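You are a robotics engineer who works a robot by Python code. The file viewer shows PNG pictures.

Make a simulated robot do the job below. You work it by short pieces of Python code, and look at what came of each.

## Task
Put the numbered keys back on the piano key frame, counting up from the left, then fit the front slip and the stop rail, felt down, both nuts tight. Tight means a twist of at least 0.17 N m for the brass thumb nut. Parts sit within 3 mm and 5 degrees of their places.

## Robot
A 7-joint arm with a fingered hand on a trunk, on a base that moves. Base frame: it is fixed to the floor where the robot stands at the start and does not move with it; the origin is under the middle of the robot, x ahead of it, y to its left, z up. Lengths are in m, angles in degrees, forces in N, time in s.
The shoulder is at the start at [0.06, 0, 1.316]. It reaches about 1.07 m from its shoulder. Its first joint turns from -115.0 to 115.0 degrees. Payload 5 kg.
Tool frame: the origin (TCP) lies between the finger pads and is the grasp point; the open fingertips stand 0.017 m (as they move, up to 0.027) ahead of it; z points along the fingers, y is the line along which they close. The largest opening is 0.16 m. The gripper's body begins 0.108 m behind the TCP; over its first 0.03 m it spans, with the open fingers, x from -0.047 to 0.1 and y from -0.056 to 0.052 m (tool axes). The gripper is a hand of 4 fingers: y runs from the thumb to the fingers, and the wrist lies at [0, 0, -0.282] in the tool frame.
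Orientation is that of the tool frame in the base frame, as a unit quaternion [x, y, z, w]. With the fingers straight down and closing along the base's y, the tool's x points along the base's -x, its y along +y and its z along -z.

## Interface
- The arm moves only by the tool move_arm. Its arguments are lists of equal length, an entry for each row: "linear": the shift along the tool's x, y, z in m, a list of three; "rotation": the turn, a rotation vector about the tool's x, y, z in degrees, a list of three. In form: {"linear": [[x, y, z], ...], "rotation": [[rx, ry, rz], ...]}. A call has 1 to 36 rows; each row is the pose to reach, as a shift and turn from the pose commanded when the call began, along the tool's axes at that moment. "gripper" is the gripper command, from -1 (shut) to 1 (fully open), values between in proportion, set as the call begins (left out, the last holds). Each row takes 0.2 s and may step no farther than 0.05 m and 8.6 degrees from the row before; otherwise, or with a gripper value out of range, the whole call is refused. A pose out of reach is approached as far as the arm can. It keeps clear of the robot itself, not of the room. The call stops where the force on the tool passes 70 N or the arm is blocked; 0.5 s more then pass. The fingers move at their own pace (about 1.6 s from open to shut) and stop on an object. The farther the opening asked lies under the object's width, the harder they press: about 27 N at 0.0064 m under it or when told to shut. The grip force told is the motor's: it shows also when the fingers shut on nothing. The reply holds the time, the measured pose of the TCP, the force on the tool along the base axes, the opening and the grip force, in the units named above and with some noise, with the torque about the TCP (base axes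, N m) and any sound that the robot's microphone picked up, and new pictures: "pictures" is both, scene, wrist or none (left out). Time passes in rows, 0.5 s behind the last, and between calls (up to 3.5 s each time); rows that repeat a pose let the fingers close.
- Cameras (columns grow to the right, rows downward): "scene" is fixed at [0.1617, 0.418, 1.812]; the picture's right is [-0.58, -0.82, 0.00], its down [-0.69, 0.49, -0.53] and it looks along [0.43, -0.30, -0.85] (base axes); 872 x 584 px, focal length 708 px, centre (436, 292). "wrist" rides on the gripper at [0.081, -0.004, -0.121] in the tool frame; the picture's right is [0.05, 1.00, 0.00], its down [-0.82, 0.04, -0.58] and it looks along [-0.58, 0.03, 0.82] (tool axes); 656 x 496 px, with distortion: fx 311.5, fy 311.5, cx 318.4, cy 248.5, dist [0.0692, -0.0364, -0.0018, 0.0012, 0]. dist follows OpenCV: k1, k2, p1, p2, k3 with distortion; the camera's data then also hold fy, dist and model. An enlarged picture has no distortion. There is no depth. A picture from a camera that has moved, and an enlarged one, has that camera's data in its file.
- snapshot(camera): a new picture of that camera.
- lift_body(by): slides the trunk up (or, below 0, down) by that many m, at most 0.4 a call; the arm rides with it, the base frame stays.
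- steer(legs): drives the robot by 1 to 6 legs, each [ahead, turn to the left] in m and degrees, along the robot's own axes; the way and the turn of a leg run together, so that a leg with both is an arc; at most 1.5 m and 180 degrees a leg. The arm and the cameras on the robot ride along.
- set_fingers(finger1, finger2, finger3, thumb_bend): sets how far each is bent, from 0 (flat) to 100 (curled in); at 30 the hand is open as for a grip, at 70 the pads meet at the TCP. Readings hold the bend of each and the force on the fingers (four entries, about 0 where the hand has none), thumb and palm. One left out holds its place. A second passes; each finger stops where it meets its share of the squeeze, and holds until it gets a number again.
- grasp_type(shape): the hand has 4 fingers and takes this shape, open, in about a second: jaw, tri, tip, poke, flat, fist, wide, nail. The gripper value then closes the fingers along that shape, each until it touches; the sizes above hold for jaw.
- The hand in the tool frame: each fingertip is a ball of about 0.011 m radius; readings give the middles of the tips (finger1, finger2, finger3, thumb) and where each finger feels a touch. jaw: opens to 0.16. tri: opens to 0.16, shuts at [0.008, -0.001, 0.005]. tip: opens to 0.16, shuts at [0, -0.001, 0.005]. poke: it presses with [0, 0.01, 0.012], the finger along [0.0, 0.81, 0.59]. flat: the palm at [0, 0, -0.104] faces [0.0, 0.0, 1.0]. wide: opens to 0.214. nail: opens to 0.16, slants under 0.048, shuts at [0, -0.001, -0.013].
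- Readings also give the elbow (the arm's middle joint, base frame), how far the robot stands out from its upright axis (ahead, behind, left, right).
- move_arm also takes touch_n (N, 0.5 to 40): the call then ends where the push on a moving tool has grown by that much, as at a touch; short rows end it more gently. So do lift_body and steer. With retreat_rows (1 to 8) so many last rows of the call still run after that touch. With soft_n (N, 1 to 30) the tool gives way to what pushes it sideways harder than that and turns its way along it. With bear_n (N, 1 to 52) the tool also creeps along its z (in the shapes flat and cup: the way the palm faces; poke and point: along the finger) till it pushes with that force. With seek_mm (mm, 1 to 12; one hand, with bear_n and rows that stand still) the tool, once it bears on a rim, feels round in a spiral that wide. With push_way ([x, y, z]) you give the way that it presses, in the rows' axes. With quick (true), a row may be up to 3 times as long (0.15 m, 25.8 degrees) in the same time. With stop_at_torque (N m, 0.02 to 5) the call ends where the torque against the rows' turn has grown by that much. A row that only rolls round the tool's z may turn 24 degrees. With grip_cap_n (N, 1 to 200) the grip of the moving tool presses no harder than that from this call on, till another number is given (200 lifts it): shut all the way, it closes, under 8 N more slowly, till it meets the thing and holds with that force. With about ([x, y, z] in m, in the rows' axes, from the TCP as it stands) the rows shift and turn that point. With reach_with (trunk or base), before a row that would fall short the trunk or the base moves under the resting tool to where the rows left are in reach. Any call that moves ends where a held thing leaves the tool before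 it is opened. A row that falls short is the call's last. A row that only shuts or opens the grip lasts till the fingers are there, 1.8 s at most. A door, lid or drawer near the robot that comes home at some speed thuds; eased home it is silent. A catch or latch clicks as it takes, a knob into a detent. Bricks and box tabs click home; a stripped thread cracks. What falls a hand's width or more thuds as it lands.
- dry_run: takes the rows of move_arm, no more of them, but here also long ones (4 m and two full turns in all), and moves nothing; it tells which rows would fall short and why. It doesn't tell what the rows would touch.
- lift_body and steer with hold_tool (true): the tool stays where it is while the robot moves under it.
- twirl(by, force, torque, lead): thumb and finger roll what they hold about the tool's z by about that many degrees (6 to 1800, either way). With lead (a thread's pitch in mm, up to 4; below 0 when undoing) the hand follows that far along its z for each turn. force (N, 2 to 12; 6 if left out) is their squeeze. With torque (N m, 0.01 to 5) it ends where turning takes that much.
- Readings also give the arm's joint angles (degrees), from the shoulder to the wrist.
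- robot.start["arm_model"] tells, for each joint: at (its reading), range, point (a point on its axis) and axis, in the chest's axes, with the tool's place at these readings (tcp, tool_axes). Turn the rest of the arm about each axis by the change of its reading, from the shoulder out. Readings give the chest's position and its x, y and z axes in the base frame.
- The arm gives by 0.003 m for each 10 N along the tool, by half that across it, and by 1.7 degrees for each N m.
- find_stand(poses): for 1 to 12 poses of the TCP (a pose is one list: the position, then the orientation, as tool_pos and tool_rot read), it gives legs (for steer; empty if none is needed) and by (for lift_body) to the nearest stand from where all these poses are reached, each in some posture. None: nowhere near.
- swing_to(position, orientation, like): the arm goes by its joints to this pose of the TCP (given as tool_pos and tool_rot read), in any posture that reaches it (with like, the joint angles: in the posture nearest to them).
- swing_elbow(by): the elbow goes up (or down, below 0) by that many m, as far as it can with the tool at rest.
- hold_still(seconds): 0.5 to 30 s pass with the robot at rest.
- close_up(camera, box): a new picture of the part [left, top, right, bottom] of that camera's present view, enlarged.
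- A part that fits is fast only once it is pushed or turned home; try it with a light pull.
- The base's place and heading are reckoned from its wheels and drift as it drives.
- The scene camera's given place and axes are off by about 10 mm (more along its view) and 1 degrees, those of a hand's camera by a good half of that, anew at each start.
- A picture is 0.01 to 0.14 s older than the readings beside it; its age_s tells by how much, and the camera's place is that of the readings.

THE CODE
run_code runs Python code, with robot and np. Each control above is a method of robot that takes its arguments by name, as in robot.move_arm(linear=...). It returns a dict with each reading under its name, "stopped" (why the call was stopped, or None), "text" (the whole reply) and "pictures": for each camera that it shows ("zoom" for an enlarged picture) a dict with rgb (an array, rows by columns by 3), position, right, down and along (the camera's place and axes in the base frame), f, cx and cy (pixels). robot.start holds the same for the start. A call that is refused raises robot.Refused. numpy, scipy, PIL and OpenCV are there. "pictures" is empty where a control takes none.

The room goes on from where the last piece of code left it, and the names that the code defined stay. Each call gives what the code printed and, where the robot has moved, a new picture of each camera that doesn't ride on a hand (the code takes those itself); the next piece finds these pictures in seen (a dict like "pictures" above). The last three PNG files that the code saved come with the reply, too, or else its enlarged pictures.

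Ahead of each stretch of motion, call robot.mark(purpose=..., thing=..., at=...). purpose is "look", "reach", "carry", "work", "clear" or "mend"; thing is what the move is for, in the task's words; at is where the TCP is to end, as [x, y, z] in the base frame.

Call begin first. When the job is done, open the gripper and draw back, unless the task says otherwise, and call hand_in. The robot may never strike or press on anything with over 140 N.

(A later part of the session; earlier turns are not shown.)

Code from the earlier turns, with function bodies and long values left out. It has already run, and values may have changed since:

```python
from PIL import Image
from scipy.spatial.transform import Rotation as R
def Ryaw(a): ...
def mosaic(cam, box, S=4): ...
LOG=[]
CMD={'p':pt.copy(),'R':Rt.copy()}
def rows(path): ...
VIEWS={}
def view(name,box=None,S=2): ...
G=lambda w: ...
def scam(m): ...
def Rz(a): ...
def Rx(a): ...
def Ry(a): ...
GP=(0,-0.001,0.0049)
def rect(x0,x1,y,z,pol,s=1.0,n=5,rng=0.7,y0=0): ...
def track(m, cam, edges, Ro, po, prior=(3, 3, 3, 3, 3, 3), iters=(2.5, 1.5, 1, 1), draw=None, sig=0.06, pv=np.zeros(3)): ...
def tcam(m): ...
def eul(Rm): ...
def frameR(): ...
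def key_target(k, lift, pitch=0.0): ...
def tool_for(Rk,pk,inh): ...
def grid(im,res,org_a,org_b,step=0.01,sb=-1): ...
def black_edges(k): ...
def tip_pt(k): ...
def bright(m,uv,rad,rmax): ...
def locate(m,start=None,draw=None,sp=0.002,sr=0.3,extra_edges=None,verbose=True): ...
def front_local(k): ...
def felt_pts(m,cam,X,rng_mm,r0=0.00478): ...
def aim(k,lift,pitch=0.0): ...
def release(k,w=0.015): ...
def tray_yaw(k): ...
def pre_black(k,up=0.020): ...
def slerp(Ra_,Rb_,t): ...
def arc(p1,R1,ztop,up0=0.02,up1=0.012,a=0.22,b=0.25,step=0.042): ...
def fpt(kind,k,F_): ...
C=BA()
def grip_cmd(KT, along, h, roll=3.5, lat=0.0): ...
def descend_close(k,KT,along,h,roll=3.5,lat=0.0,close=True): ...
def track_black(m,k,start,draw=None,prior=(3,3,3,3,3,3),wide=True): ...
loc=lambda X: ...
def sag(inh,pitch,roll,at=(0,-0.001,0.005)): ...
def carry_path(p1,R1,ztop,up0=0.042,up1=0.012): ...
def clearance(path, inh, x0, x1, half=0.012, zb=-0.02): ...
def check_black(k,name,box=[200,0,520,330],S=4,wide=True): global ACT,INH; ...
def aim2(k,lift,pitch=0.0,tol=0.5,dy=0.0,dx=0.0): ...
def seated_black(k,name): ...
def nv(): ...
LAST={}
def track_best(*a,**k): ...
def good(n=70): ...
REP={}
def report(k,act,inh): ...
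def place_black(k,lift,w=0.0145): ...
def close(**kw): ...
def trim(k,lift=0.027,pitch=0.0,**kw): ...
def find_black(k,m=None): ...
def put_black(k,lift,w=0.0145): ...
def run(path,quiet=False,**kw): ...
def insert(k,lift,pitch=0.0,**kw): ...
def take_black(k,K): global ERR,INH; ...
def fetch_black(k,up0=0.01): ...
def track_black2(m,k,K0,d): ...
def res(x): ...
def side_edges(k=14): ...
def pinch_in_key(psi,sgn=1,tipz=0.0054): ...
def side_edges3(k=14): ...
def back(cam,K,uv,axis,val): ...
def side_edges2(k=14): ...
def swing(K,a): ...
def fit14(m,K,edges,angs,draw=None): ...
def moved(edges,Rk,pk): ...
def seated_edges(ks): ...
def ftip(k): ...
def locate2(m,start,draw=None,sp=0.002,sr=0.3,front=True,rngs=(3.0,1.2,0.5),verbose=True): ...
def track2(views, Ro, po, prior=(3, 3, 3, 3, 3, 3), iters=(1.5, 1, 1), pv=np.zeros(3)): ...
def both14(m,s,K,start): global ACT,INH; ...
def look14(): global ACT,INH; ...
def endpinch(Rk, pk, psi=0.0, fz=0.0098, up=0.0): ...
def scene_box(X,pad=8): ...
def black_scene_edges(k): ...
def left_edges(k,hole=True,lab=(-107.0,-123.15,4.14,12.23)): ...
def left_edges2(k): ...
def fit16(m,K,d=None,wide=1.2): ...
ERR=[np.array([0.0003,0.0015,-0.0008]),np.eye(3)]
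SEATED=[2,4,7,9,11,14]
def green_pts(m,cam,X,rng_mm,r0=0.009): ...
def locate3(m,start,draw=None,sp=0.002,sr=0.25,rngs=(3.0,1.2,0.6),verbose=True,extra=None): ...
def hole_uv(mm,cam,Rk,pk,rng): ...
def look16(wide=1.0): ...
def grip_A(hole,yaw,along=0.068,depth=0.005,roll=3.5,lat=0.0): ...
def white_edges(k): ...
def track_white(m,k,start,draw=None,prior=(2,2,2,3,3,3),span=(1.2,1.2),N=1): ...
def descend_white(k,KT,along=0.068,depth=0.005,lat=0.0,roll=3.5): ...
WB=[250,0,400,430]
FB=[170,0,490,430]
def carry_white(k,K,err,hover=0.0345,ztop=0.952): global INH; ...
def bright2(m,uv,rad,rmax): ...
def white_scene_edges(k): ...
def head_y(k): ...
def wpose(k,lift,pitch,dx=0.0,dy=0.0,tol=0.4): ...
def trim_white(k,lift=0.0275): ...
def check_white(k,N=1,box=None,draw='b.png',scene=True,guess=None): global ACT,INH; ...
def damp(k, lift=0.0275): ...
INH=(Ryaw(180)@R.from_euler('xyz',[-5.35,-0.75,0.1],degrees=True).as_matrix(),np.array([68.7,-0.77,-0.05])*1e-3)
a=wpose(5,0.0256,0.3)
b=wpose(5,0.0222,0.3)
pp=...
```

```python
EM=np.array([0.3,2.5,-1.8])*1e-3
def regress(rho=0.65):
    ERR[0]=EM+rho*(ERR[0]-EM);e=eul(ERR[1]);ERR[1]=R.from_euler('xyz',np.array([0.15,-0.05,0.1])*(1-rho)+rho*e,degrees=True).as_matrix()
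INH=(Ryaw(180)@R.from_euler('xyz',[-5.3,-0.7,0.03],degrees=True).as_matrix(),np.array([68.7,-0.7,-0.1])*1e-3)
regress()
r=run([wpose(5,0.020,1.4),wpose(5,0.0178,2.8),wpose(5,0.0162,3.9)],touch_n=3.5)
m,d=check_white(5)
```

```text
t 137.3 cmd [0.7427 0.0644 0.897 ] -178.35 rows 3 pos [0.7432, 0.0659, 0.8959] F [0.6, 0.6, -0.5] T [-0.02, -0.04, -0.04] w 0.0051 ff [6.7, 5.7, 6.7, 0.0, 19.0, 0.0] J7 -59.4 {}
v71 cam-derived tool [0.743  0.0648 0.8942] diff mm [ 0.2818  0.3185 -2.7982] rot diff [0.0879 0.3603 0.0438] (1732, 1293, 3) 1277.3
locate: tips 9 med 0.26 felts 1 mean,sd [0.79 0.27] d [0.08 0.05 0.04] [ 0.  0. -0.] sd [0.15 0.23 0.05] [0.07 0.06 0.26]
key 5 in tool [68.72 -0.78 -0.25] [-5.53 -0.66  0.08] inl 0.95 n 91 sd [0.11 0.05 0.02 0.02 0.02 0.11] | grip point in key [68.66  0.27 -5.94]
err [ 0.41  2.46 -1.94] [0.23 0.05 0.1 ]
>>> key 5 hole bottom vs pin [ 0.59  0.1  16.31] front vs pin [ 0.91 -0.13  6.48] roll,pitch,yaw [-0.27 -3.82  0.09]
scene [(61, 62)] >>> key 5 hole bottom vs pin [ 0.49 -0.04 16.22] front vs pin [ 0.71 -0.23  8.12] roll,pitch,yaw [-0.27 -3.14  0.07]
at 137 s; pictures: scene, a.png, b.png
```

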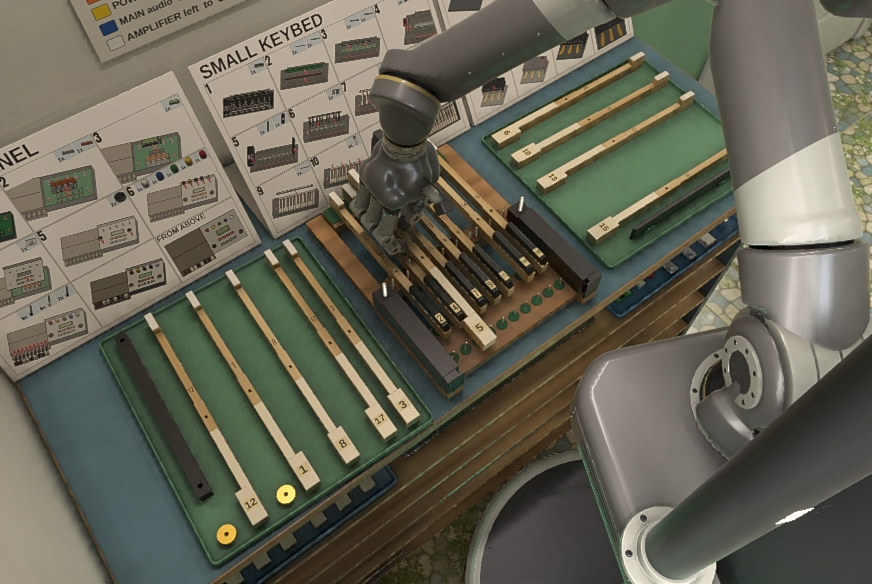

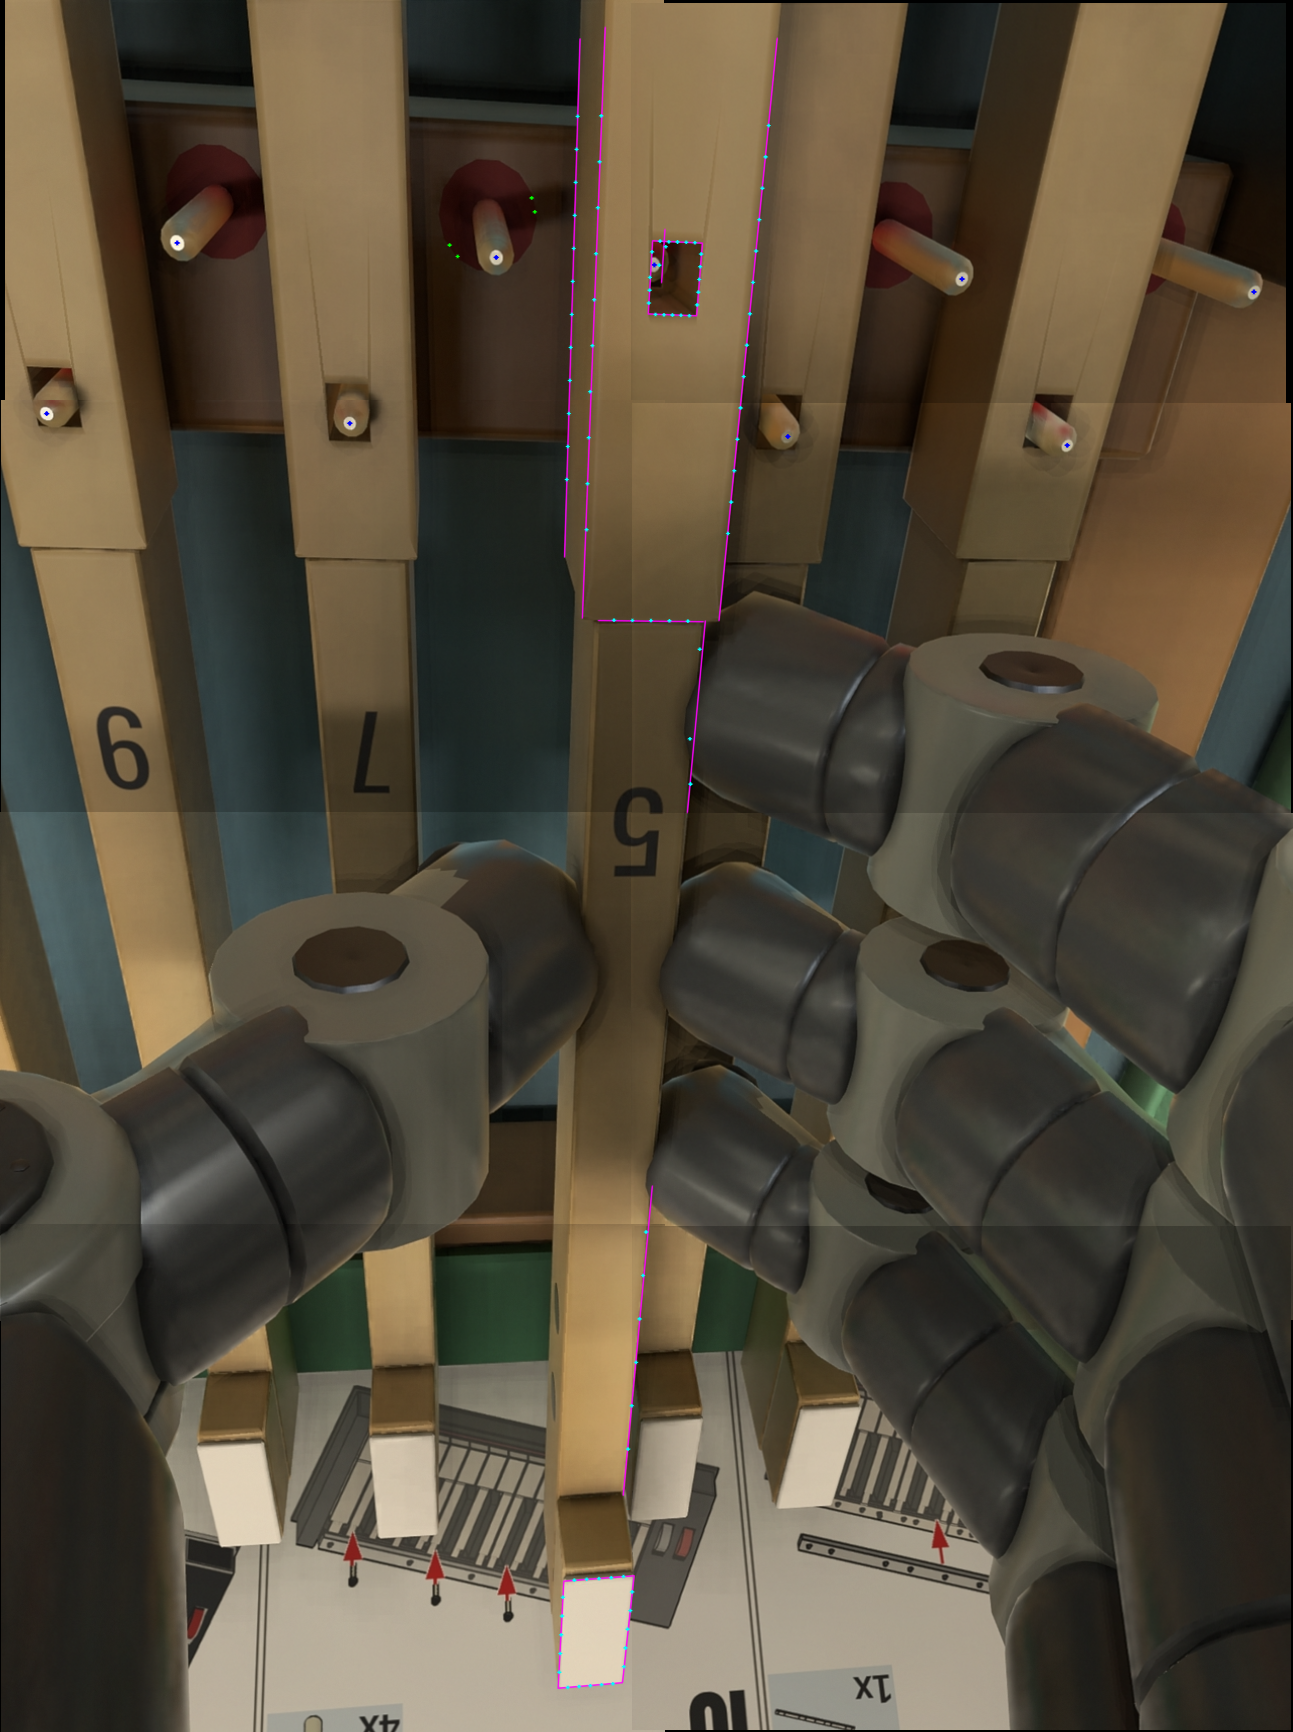

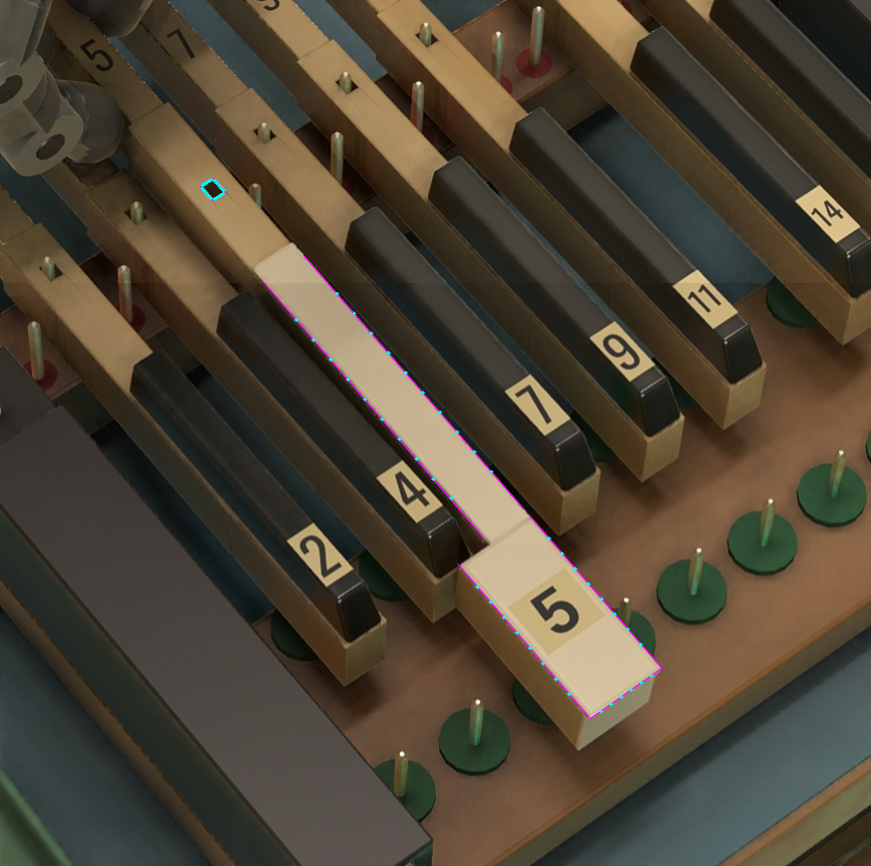

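```python
def seated_white(k):
    m=view(nv(),FB,S=4);d=m['rgb'].copy()
    A=locate3(m,(CMD['p']+ERR[0],ERR[1]@CMD['R']),draw=d,verbose=False)
    Rk,pk=key_target(k,0.0)
    K=track_white(m,k,(A[1].T@Rk,A[1].T@(pk-A[0])),d,N=0);report(k,A,K);Image.fromarray(d).save('a.png');rep=dict(REP)
    s=mosaic('scene',scene_box([pk+Rk@[-0.18,0.04,-0.03],pk+Rk@[-0.18,-0.04,0],pk+Rk@[0.03,0.04,0],pk+Rk@[0.03,-0.04,0]]),S=6);ds=s['rgb'].copy()
    R2,p2,inf=track2([(s,scam(s),white_scene_edges(k)[:-1],0.1,ds)],Rk,pk,prior=(0.05,0.5,1,1,1,0.1),iters=(2,1.5,1.2));print('scene',inf['per'],end=' ')
    report(k,(np.zeros(3),np.eye(3)),(R2,p2));Image.fromarray(ds).save('b.png');REP['s']=dict(REP);REP.update({q:rep[q] for q in 'bfe'})
    return m,s
r=release(5,0.0175)
m,s=seated_white(5)
```

```text
t 138.4 cmd [0.7427 0.0644 0.897 ] -178.35 rows 1 pos [0.7431, 0.066, 0.8961] F [0.3, 0.4, 0.6] T [-0.02, -0.01, 0.0] w 0.016 ff [0.0, 0.1, 0.1, 0.1, 0.0, 0.0] J7 -59.5 {'mean force': [0.0, 0.11, -0.42]}
v72 cam-derived tool [0.743  0.0648 0.8943] diff mm [ 0.2346  0.346  -2.7038] rot diff [0.1001 0.4327 0.0456] (1732, 1293, 3) 1277.3
key 5 in tool [68.19 -2.14 16.48] [-4.95  2.72 -0.32] inl 0.95 n 93 sd [0.1  0.06 0.02 0.04 0.02 0.13] | grip point in key [67.56  0.24 14.88]
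>>> key 5 hole bottom vs pin [ 0.8   0.57 -0.2 ] front vs pin [ 0.8   0.57 -1.15] roll,pitch,yaw [ 0.31 -0.38 -0.  ]
scene [(50, 54)] >>> key 5 hole bottom vs pin [ 0.42  0.37 -0.  ] front vs pin [0.43 0.57 0.99] roll,pitch,yaw [ 0.    0.39 -0.08]
at 138 s; pictures: scene, a.png, b.png
```

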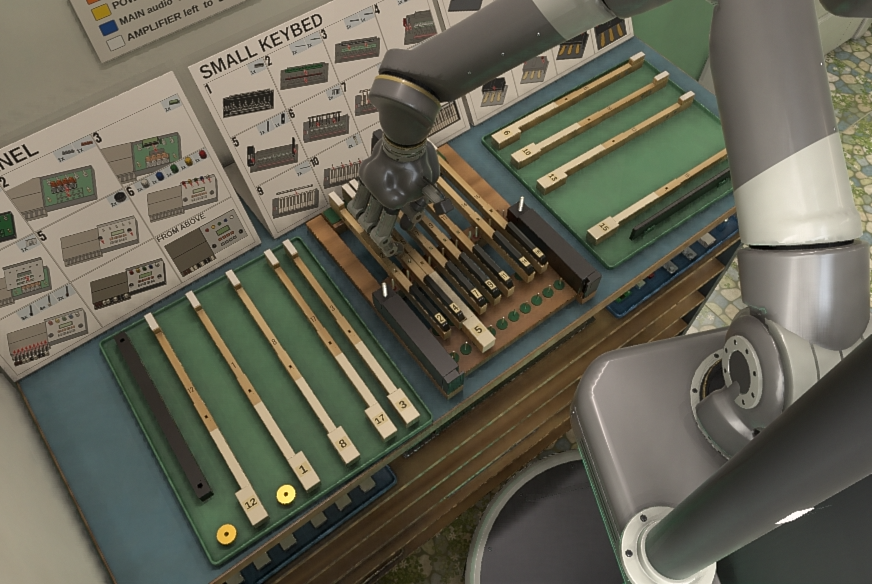

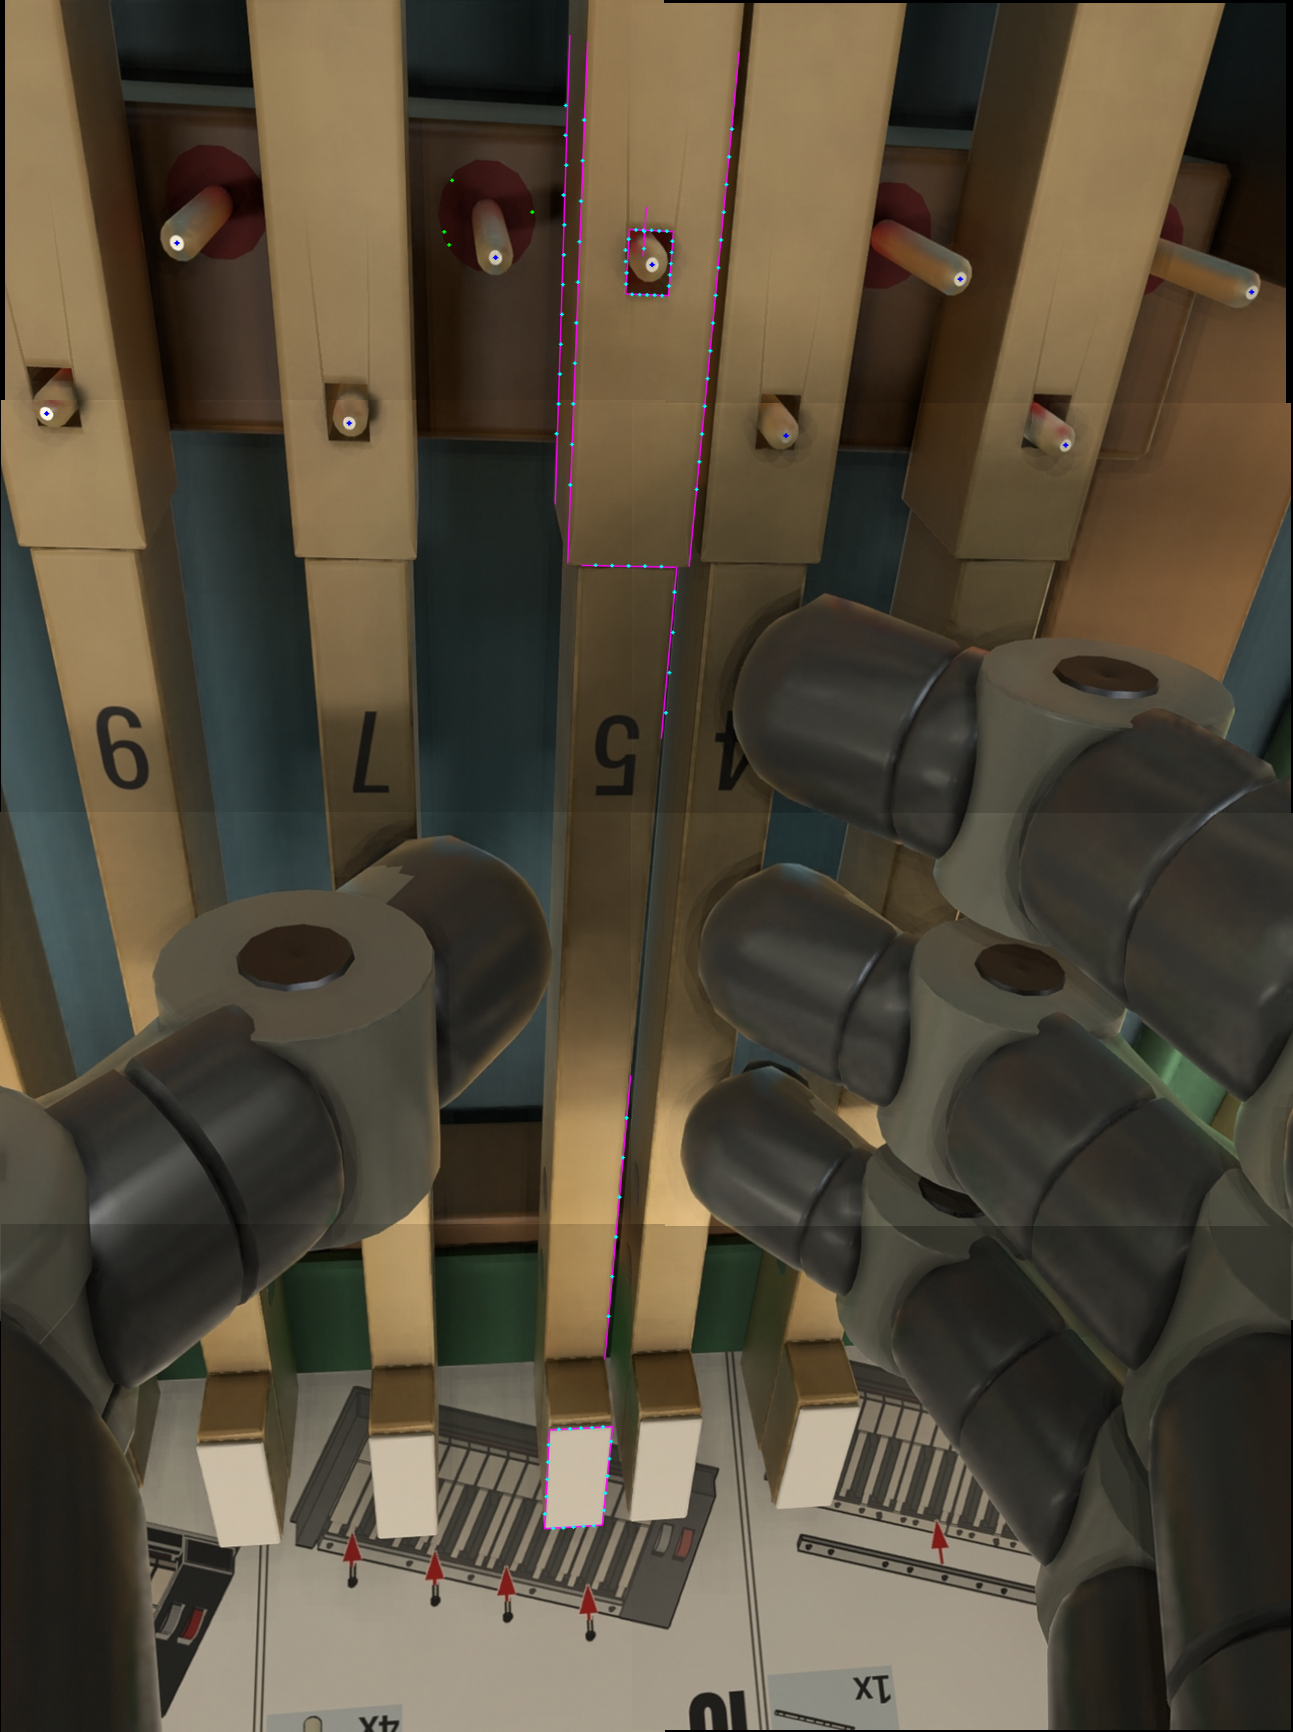

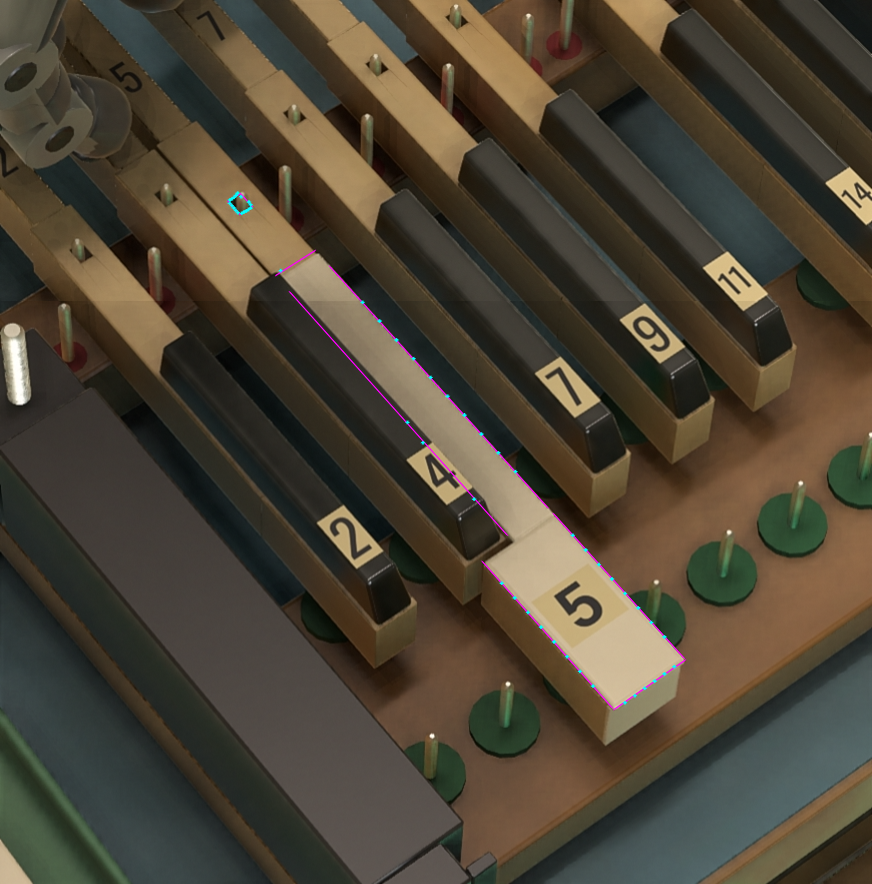

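```python
SEATED.append(5)
TE={'R':np.array([0,2.0,-3.0])*1e-3,'L':np.array([0.3,2.5,-1.2])*1e-3}
def reach_white(k,up=0.021,lat=0.0,roll=5.0,along=0.068,**kw):
    h=C['X'][('hole',k)];te=TE['L' if h[1]>0 else 'R']
    p1,R1=grip_A(h,tray_yaw(k),along=along,depth=0.004,roll=roll,lat=lat);p1=p1+[0,0,up]-te
    path=arc(p1,R1,0.935,up0=0.018)
    L,Q=rows(path);t=robot.dry_run(linear=L,rotation=Q)['text'];assert t.startswith('every row'),t
    robot.mark(purpose='reach',thing='key %d'%k,at=[float(x) for x in p1-[0,0,up]])
    r=run(path,**kw)
    m=view(nv(),WB,S=4);d=m['rgb'].copy();pt=(np.array(r['tool_pos'])+CMD['p']+te)/2
    K=track_white(m,k,(CMD['R'].T@Rz(tray_yaw(k)),CMD['R'].T@(h-pt)),d,prior=(0.3,0.3,1,3,3,2),N=2);Image.fromarray(d).save('a.png');good(70)
    return K
def grip_white(k,K,depth=0.0042,lat=0.0,roll=5.0,along=0.068):
    K,r=descend_white(k,K,depth=depth,lat=lat,roll=roll,along=along)
    m=view(nv(),WB,S=4);d0=m['rgb'].copy();K=track_white(m,k,K,d0);Image.fromarray(d0).save('a.png');good(65)
    assert r['stopped'] is None and -6.5<LAST['g'][2]<-3.0 and abs(LAST['g'][1])<2.8
    r=close()
    K=(K[0],K[1]+K[0]@[0,LAST['g'][1]*1e-3-0.0002,0])
    m=view(nv(),WB,S=4);d1=m['rgb'].copy();K=track_white(m,k,K,d1);Image.fromarray(np.hstack([d0,d1])).save('a.png');good(65)
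    assert abs(LAST['g'][1])<1 and LAST['g'][2]<-3 and r['finger forces'][4]>15
    return K
def carry_white(k,K,hover=0.0345,ztop=0.95):
    global INH
    INH=sag(K,-0.65,0.0);ERR[:]=[EM.copy(),R.from_euler('xyz',[0.15,-0.05,0.1],degrees=True).as_matrix()]
    ph,Rh=wpose(k,hover,0.3)
    path=[(CMD['p']+[0,0,0.007],CMD['R'])]+carry_path(ph,Rh,ztop,up1=0.010);assert clearance(path,INH,-0.173,0.196,0.012)>0.008
    L,Q=rows(path);t=robot.dry_run(linear=L,rotation=Q)['text'];assert t.startswith('every row'),t
    robot.mark(purpose='carry',thing='key %d'%k,at=[float(x) for x in ph-[0,0,0.014]])
    run(path)
    return check_white(k,guess=[(0,0,0),(0,2.5,0),(0,-2.5,0),(2,0,0),(-2,0,0)])
K=reach_white(6)
K=grip_white(6,K)
m,d=carry_white(6,K)
```

```text
t 142.9 cmd [ 0.8393 -0.4515  0.8702] 89.7 rows 19 pos [0.8411, -0.452, 0.865] F [-1.0, -0.3, -0.2] T [0.0, -0.04, -0.02] w 0.016 ff [0.1, 0.0, 0.0, 0.0, 0.0, 0.0] J7 -40.5 {}
v73 cam-derived tool [ 0.8398 -0.451   0.8641] diff mm [ 0.5111  0.4375 -6.031 ] rot diff [0.209  0.1633 0.02  ] (1719, 662, 3) 1265.0
key 6 in tool [70.05 -3.08 19.1 ] [-4.74 -0.32  0.05] inl 0.98 n 96 sd [0.1  0.06 0.01 0.02 0.02 0.12] | grip point in key [70.13  0.86 13.93]
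shift [ -0.7906   2.0558 -18.5229]
t 144.2 cmd [ 0.8385 -0.4494  0.8516] 89.73 rows 3 pos [0.8396, -0.4488, 0.8487] F [-0.9, -0.8, 2.6] T [-0.01, -0.03, -0.01] w 0.0163 ff [1.8, 0.0, 1.3, 0.0, 0.0, 0.1] J7 -39.4 {}
v74 cam-derived tool [ 0.8385 -0.4475  0.8489] diff mm [-0.0166  1.9428 -2.7613] rot diff [ 0.1419 -0.0583  0.0041] (1719, 662, 3) 1265.0
key 6 in tool [67.59 -0.59  4.46] [-4.95 -1.12  0.01] inl 0.89 n 89 sd [0.16 0.08 0.02 0.03 0.04 0.19] | grip point in key [67.56 -0.26 -1.79]
Traceback (most recent call last):
  File "code118", line 32, in <module>
    K=grip_white(6,K)
  File "code118", line 16, in grip_white
    assert r['stopped'] is None and -6.5<LAST['g'][2]<-3.0 and abs(LAST['g'][1])<2.8
           ^^^^^^^^^^^^^^^^^^^^^^^^^^^^^^^^^^^^^^^^^^^^^^^^^^^^^^^^^^^^^^^^^^^^^^^^^
AssertionError
at 144 s; pictures: scene, a.png
```

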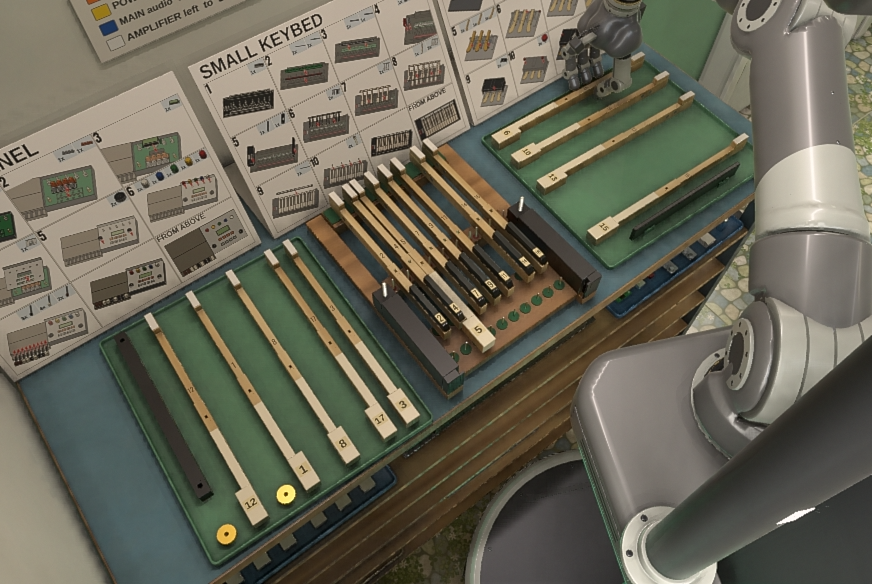

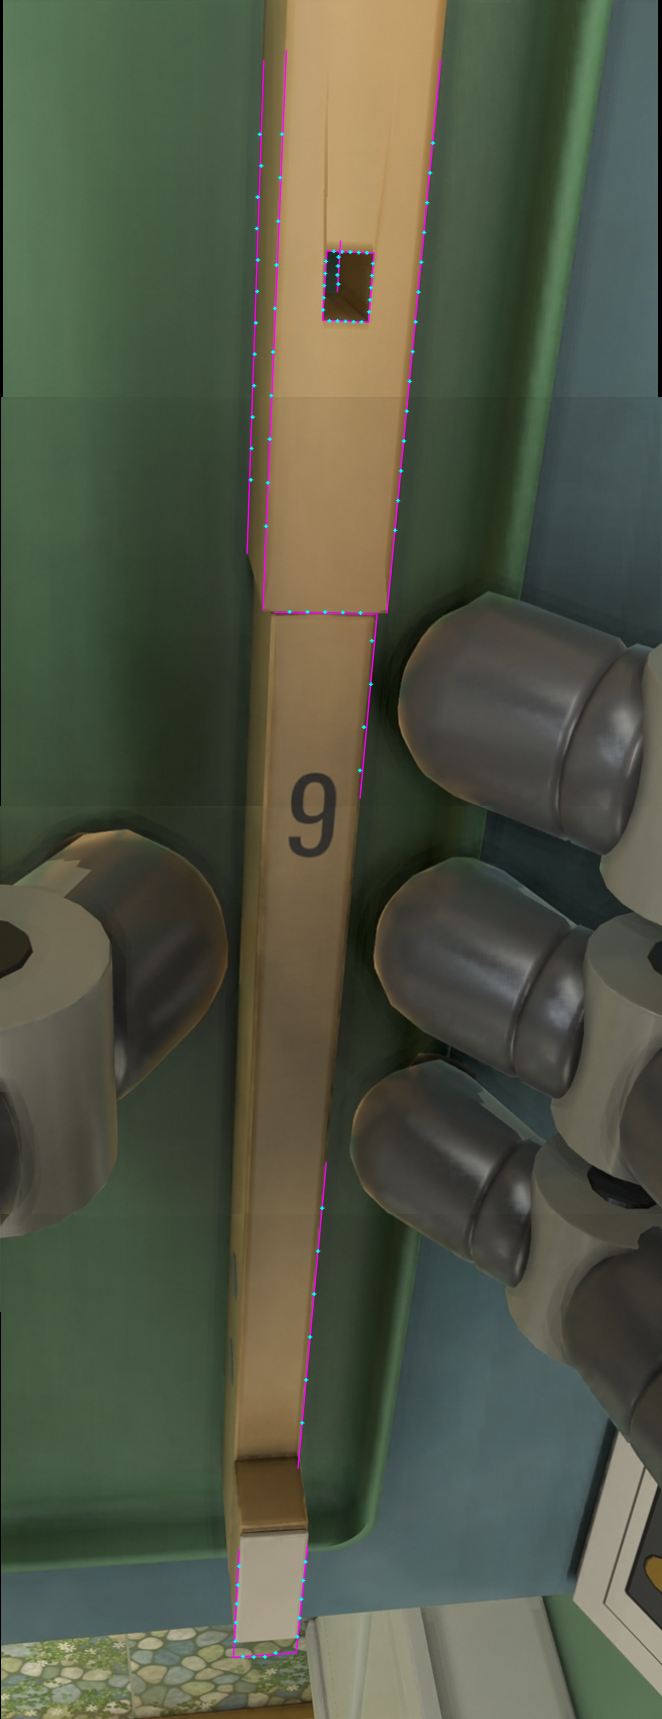

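```python
def track_white(m,k,start,draw=None,prior=(2,2,2,3,3,3),span=(1.2,1.2),N=1,zs=(0,)):
    offs=[(x*span[0],y*span[1],z) for x in range(-N,N+1) for y in range(-N,N+1) for z in zs]
    Rb,pb,inf=track_best(m,tcam(m),white_edges(k),*start,offs,prior=prior,draw=draw,iters=(1.5,1,1),pv=np.array([0.068,0,0]))
    g=Rb.T@(GP-pb)*1e3
    print('key',k,'in tool',(pb*1e3).round(2),eul(Ryaw(180).T@Rb).round(2),'inl %.2f n %d'%(inf['inl'],inf['n']),'| grip point in key',g.round(2));LAST['g']=g
    return Rb,pb
m=VIEWS['v74'];d=m['rgb'].copy()
K=(Ryaw(180)@R.from_euler('xyz',[-4.9,-0.25,0.02],degrees=True).as_matrix(),np.array([67.6,-0.6,4.4])*1e-3)
K=track_white(m,6,K,d,zs=(-1.5,0,1.5));Image.fromarray(d).save('a.png')
q=LOG[-1][2]
for t in q['touch']:
    if t: print('touch',(K[0].T@(np.array(t)-K[1])*1e3).round(1))
for t in q['fingertips']: print((K[0].T@(np.array(t)-K[1])*1e3).round(1))
```

```text
key 6 in tool [67.61 -0.61  4.23] [-4.91 -0.32  0.08] inl 0.94 n 95 | grip point in key [67.6  -0.4  -1.08]
touch [ 43.3  21.  -11. ]
touch [104.9  20.5 -11.8]
[37.4 19.6 -0.4]
[67.7 20.3  0.3]
[97.6 20.1 -0.8]
[ 67.4 -20.8  -1.8]
at 144 s; pictures: a.png
```

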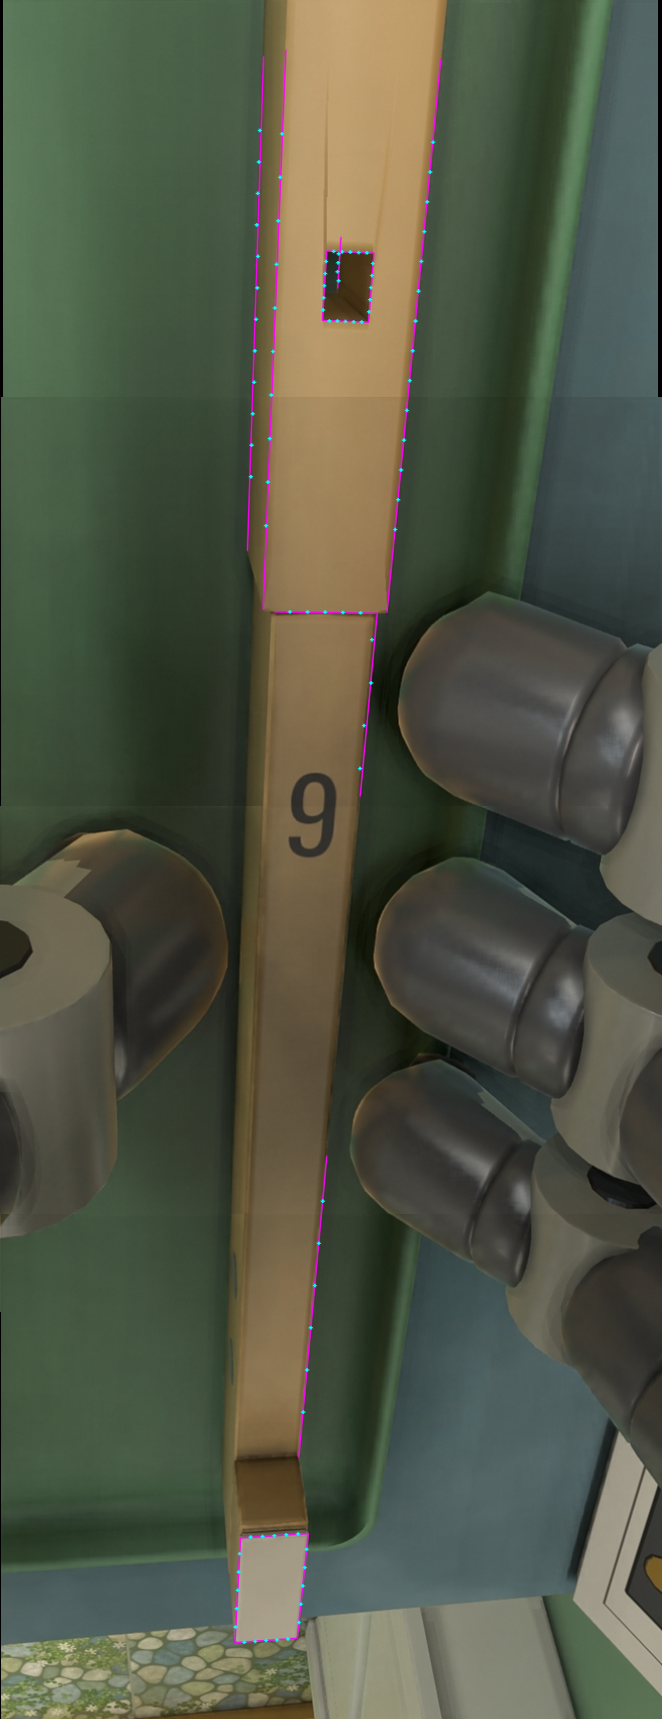

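```python
Rk=CMD['R']@K[0];pk=CMD['p']+CMD['R']@K[1]
p0=CMD['p'].copy();lat=-Rk[:,1]*0.002
r=run([(p0+lat*0.7+[0,0,0.0005],CMD['R']),(p0+lat,CMD['R']),(p0+lat-[0,0,0.0022],CMD['R']),(p0+lat-[0,0,0.0036],CMD['R'])],gripper=G(0.0115),touch_n=3)
K=(CMD['R'].T@Rk,CMD['R'].T@(pk-CMD['p']))
m=view(nv(),WB,S=4);d=m['rgb'].copy();K=track_white(m,6,K,d,zs=(-1.5,0,1.5));Image.fromarray(d).save('a.png')
for t in r['fingertips']: print((K[0].T@(np.array(t)-K[1])*1e3).round(1))
```

```text
STOPPED stopped in row 4: the force on the tool changed by as much as was asked; the commanded pose now lies on the row's line, as far along as the tool got
t 145.6 cmd [ 0.8365 -0.4494  0.8496] 89.73 rows 4 pos [0.8367, -0.4485, 0.849] F [-0.1, -0.3, 2.6] T [0.01, 0.03, 0.01] w 0.0118 ff [2.3, 1.6, 2.2, 0.0, 5.7, 0.1] J7 -38.8 {'stopped in row 4': "the force on the tool changed by as much as was asked; the commanded pose now lies on the row's line, as far along as the tool got"}
v75 cam-derived tool [ 0.8366 -0.4489  0.8475] diff mm [ 0.1437  0.4516 -2.0839] rot diff [0.2449 0.0067 0.002 ] (1719, 662, 3) 1265.0
key 6 in tool [67.7   0.4   3.69] [-5.1  -0.32 -0.11] inl 0.98 n 93 | grip point in key [67.7  -1.13 -1.69]
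[37.8 14.4 -0.2]
[67.7 14.9 -0.1]
[97.2 14.9 -1. ]
[ 67.1 -15.   -0.8]
at 146 s; pictures: scene, a.png
```

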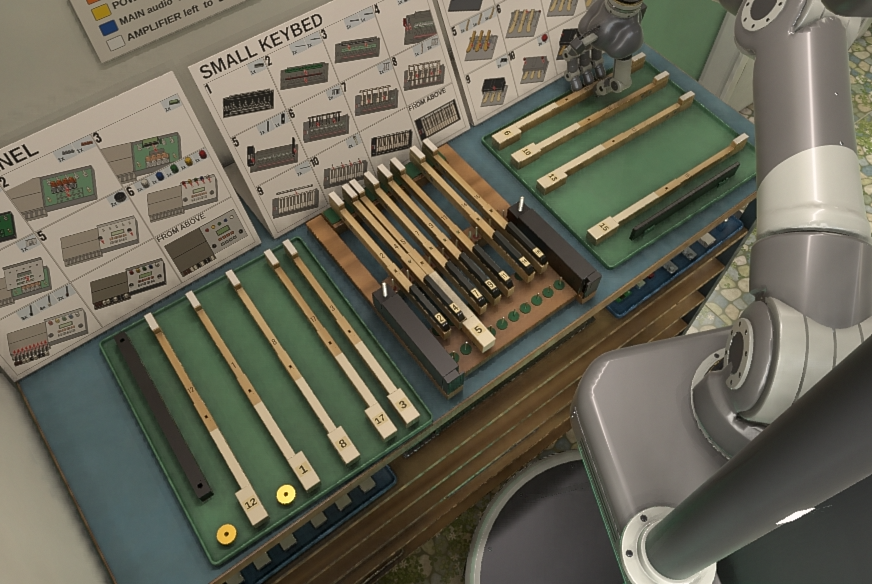

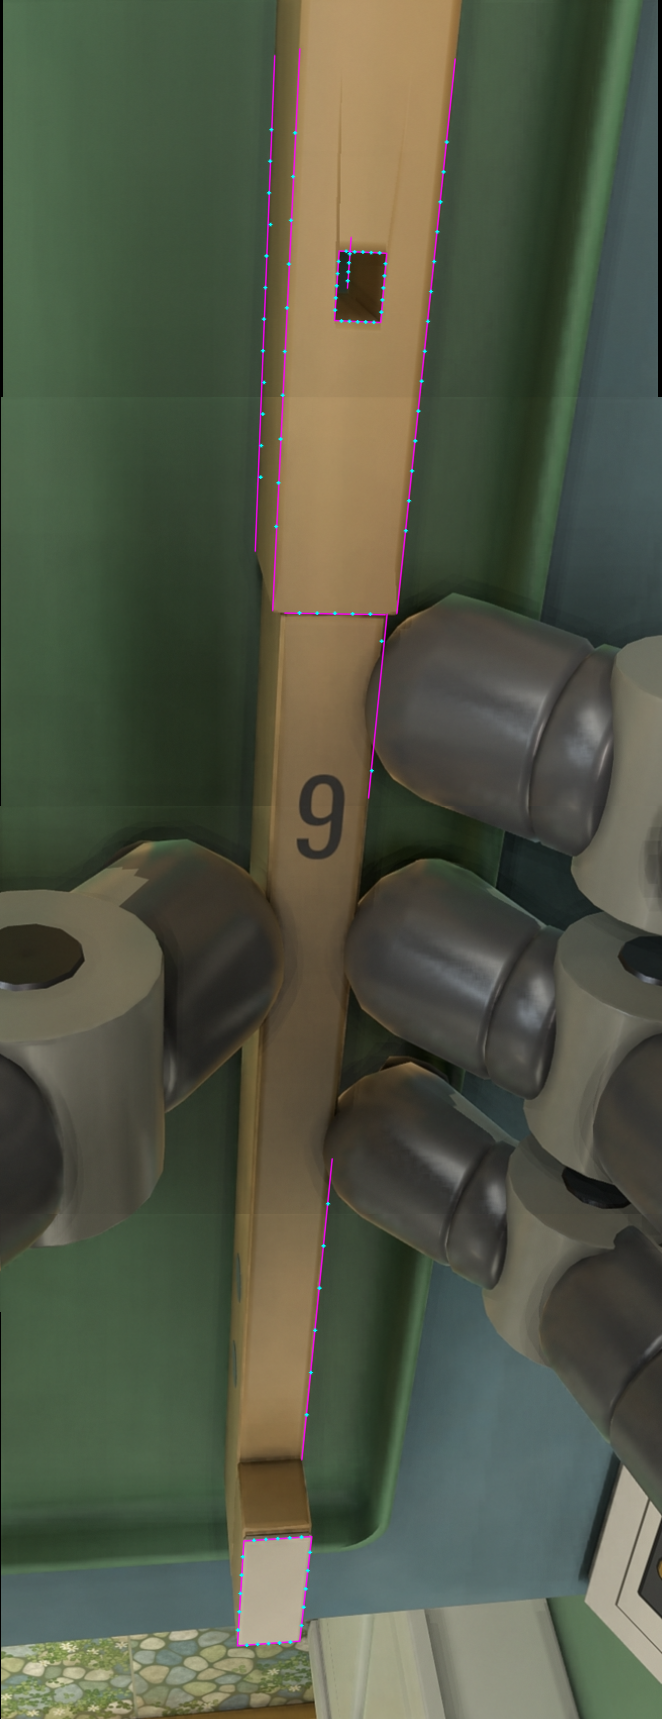

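```python
robot.mark(purpose='mend',thing='key 6',at=[float(x) for x in CMD['p']+[-0.007,0,-0.003]])
Rk=CMD['R']@K[0];p0=CMD['p'].copy();lat=-Rk[:,1]*0.007
r=run([(p0+lat*0.5+[0,0,0.0012],CMD['R']),(p0+lat+[0,0,0.0012],CMD['R'])])
p0=CMD['p'].copy()
r=run([(p0,CMD['R']),(p0,CMD['R']),(p0-[0,0,0.003],CMD['R']),(p0-[0,0,0.0048],CMD['R'])],gripper=G(0.0165),touch_n=4)
K=(K[0],K[1]-[0,0,0.0035])
m=view(nv(),WB,S=4);d=m['rgb'].copy();K=track_white(m,6,K,d,zs=(-1.5,0,1.5));Image.fromarray(d).save('a.png')
for t in r['fingertips']: print((K[0].T@(np.array(t)-K[1])*1e3).round(1))
```

```text
t 146.5 cmd [ 0.8295 -0.4494  0.8508] 89.73 rows 2 pos [0.8306, -0.4482, 0.8489] F [0.5, 0.7, 0.7] T [0.0, -0.01, -0.01] w 0.0112 ff [0.5, 0.1, 0.3, 0.0, 0.6, 0.0] J7 -38.0 {}
t 148.0 cmd [ 0.8295 -0.4494  0.846 ] 89.73 rows 4 pos [0.8316, -0.4484, 0.8448] F [0.4, -0.2, 0.3] T [0.03, 0.0, 0.0] w 0.0165 ff [0.0, 0.0, 0.0, 0.0, 0.0, 0.0] J7 -37.9 {}
v76 cam-derived tool [ 0.8302 -0.4479  0.844 ] diff mm [ 0.6846  1.4819 -2.0449] rot diff [ 0.1913  0.1098 -0.0278] (1719, 662, 3) 1265.0
key 6 in tool [68.14  0.07 -0.33] [-5.1  -0.34 -0.22] inl 0.98 n 95 | grip point in key [68.11 -0.3  -5.69]
[37.5 19.3 -4.8]
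[67.9 18.8 -4.9]
[97.6 19.7 -5.8]
[ 68.2 -20.6  -6.7]
at 148 s; pictures: scene, a.png
```

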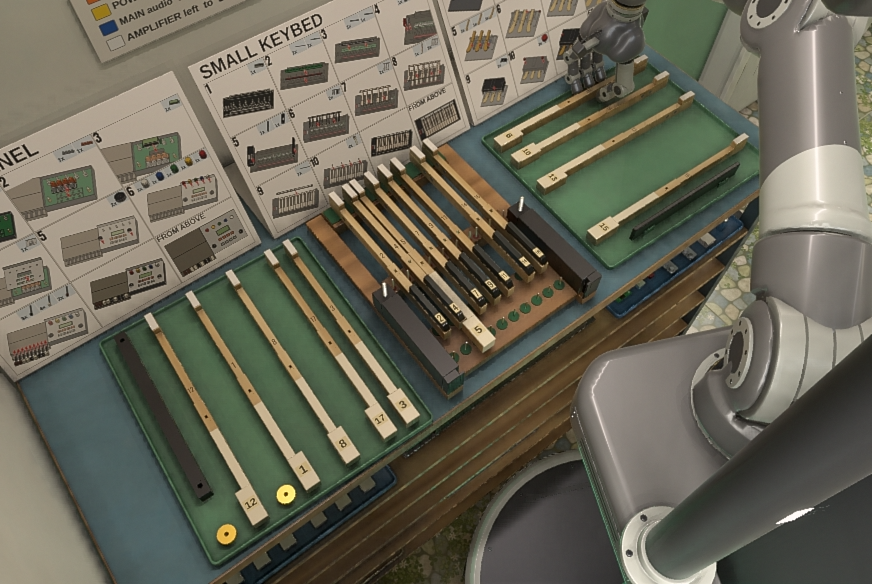

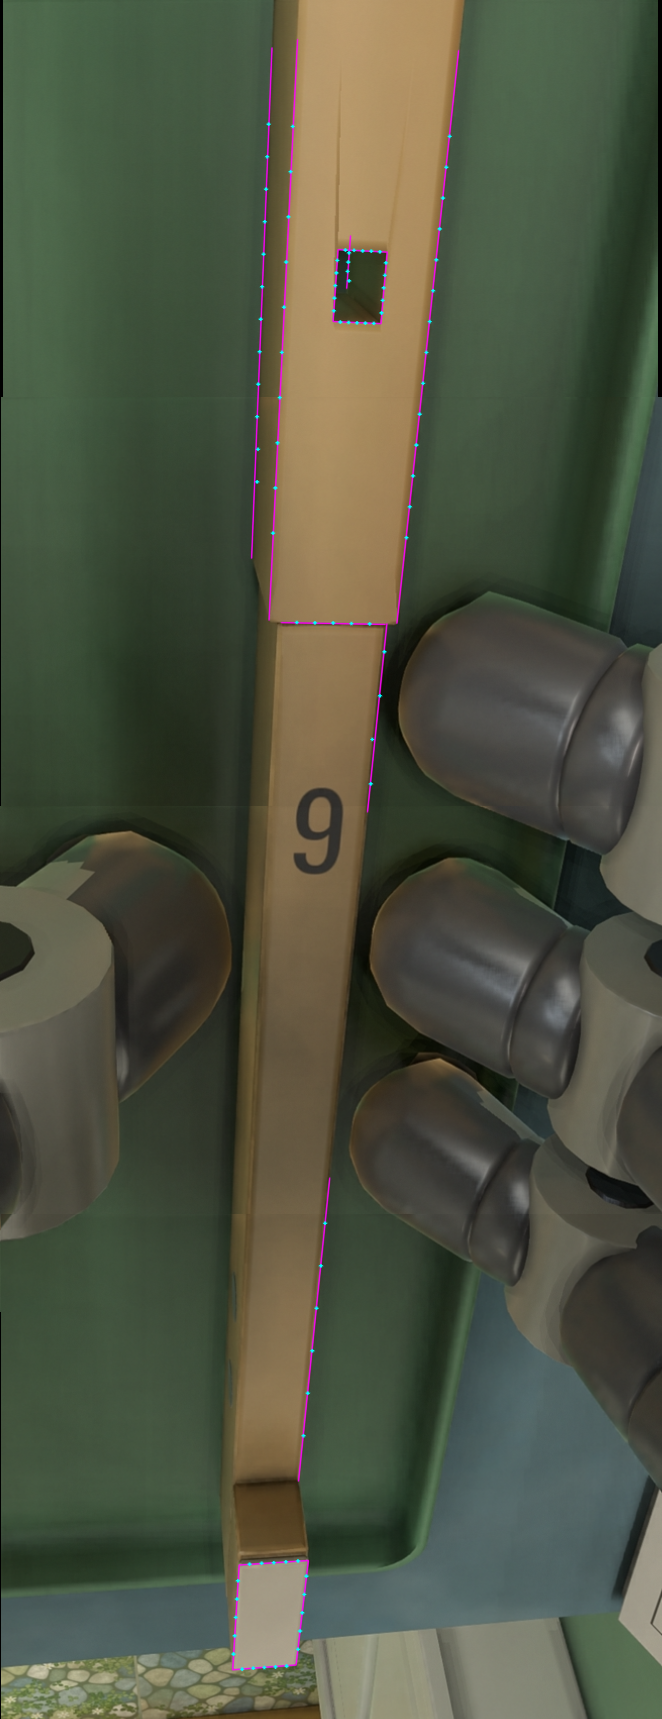

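```python
def shut_white(k,K):
    r=close()
    K=(K[0],K[1]+K[0]@[0,LAST['g'][1]*1e-3-0.0002,0])
    m=view(nv(),WB,S=4);d1=m['rgb'].copy();K=track_white(m,k,K,d1);Image.fromarray(d1).save('a.png');good(65)
    assert abs(LAST['g'][1])<1 and LAST['g'][2]<-3 and r['finger forces'][4]>15
    return K
def grip_white(k,K,depth=0.0047,lat=0.0,roll=5.0,along=0.068,shut=True):
    h=C['X'][('hole',k)];te=TE['L' if h[1]>0 else 'R']
    e=h-(CMD['p']+CMD['R']@K[1]);print('arm error',e*1e3);K=(K[0],K[1]+CMD['R'].T@(0.45*np.clip(e-te,-0.003,0.003)))
    K,r=descend_white(k,K,depth=depth,lat=lat,roll=roll,along=along)
    m=view(nv(),WB,S=4);d0=m['rgb'].copy();K=track_white(m,k,K,d0,zs=(-1.5,0,1.5));Image.fromarray(d0).save('a.png');good(65)
    globals()['KK']=K
    assert r['stopped'] is None and -7<LAST['g'][2]<-3.0 and abs(LAST['g'][1])<3
    return shut_white(k,K) if shut else K
robot.mark(purpose='reach',thing='key 6',at=[float(x) for x in CMD['p']])
K=shut_white(6,K)
m,d=carry_white(6,K)
```

```text
t 149.3 cmd [ 0.8295 -0.4494  0.846 ] 89.73 rows 2 pos [0.8314, -0.4483, 0.8443] F [0.7, 0.2, 0.2] T [-0.01, 0.04, 0.0] w 0.0068 ff [6.4, 4.7, 6.6, 0.0, 17.7, 0.0] J7 -37.9 {'mean force': [0.33, -0.09, 0.34]}
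v77 cam-derived tool [ 0.8299 -0.4479  0.8435] diff mm [ 0.424   1.4876 -2.5553] rot diff [ 0.1939  0.1388 -0.0275] (1719, 662, 3) 1265.0
key 6 in tool [68.06  0.19 -1.04] [-5.66 -0.43 -0.55] inl 0.96 n 94 | grip point in key [68.03  0.09 -6.48]
stud gap 20.1 mm, board gap 54 mm
t 153.6 cmd [0.7433 0.0502 0.9103] -177.86 rows 19 pos [0.7447, 0.0516, 0.9101] F [-0.6, -0.2, -0.8] T [-0.01, -0.07, 0.0] w 0.0067 ff [6.3, 5.9, 6.6, 0.0, 18.6, 0.0] J7 -67.7 {}
v78 cam-derived tool [0.7431 0.0505 0.9089] diff mm [-0.1538  0.3472 -1.3811] rot diff [ 0.4633 -0.0664 -0.0712] (1732, 1293, 3) 1277.3
locate: tips 8 med 0.22 felts 2 mean,sd [0.63 0.37] d [ 0.29  0.05 -0.23] [-0.01  0.01  0.02] sd [0.21 0.23 0.05] [0.12 0.13 0.27]
key 6 in tool [68.19  0.1  -0.46] [-5.83 -0.78 -0.55] inl 0.88 n 91 | grip point in key [68.11  0.2  -6.3 ]
err [ 0.37  2.87 -0.92] [ 0.44  0.   -0.13]
>>> key 6 hole bottom vs pin [-0.2   0.61 35.62] front vs pin [-0.22  1.3  35.78] roll,pitch,yaw [-0.27  0.05 -0.27]
scene [(62, 62)] >>> key 6 hole bottom vs pin [-0.13  0.36 35.62] front vs pin [-0.15  1.14 36.64] roll,pitch,yaw [-0.27  0.39 -0.3 ]
at 154 s; pictures: scene, a.png, b.png
```

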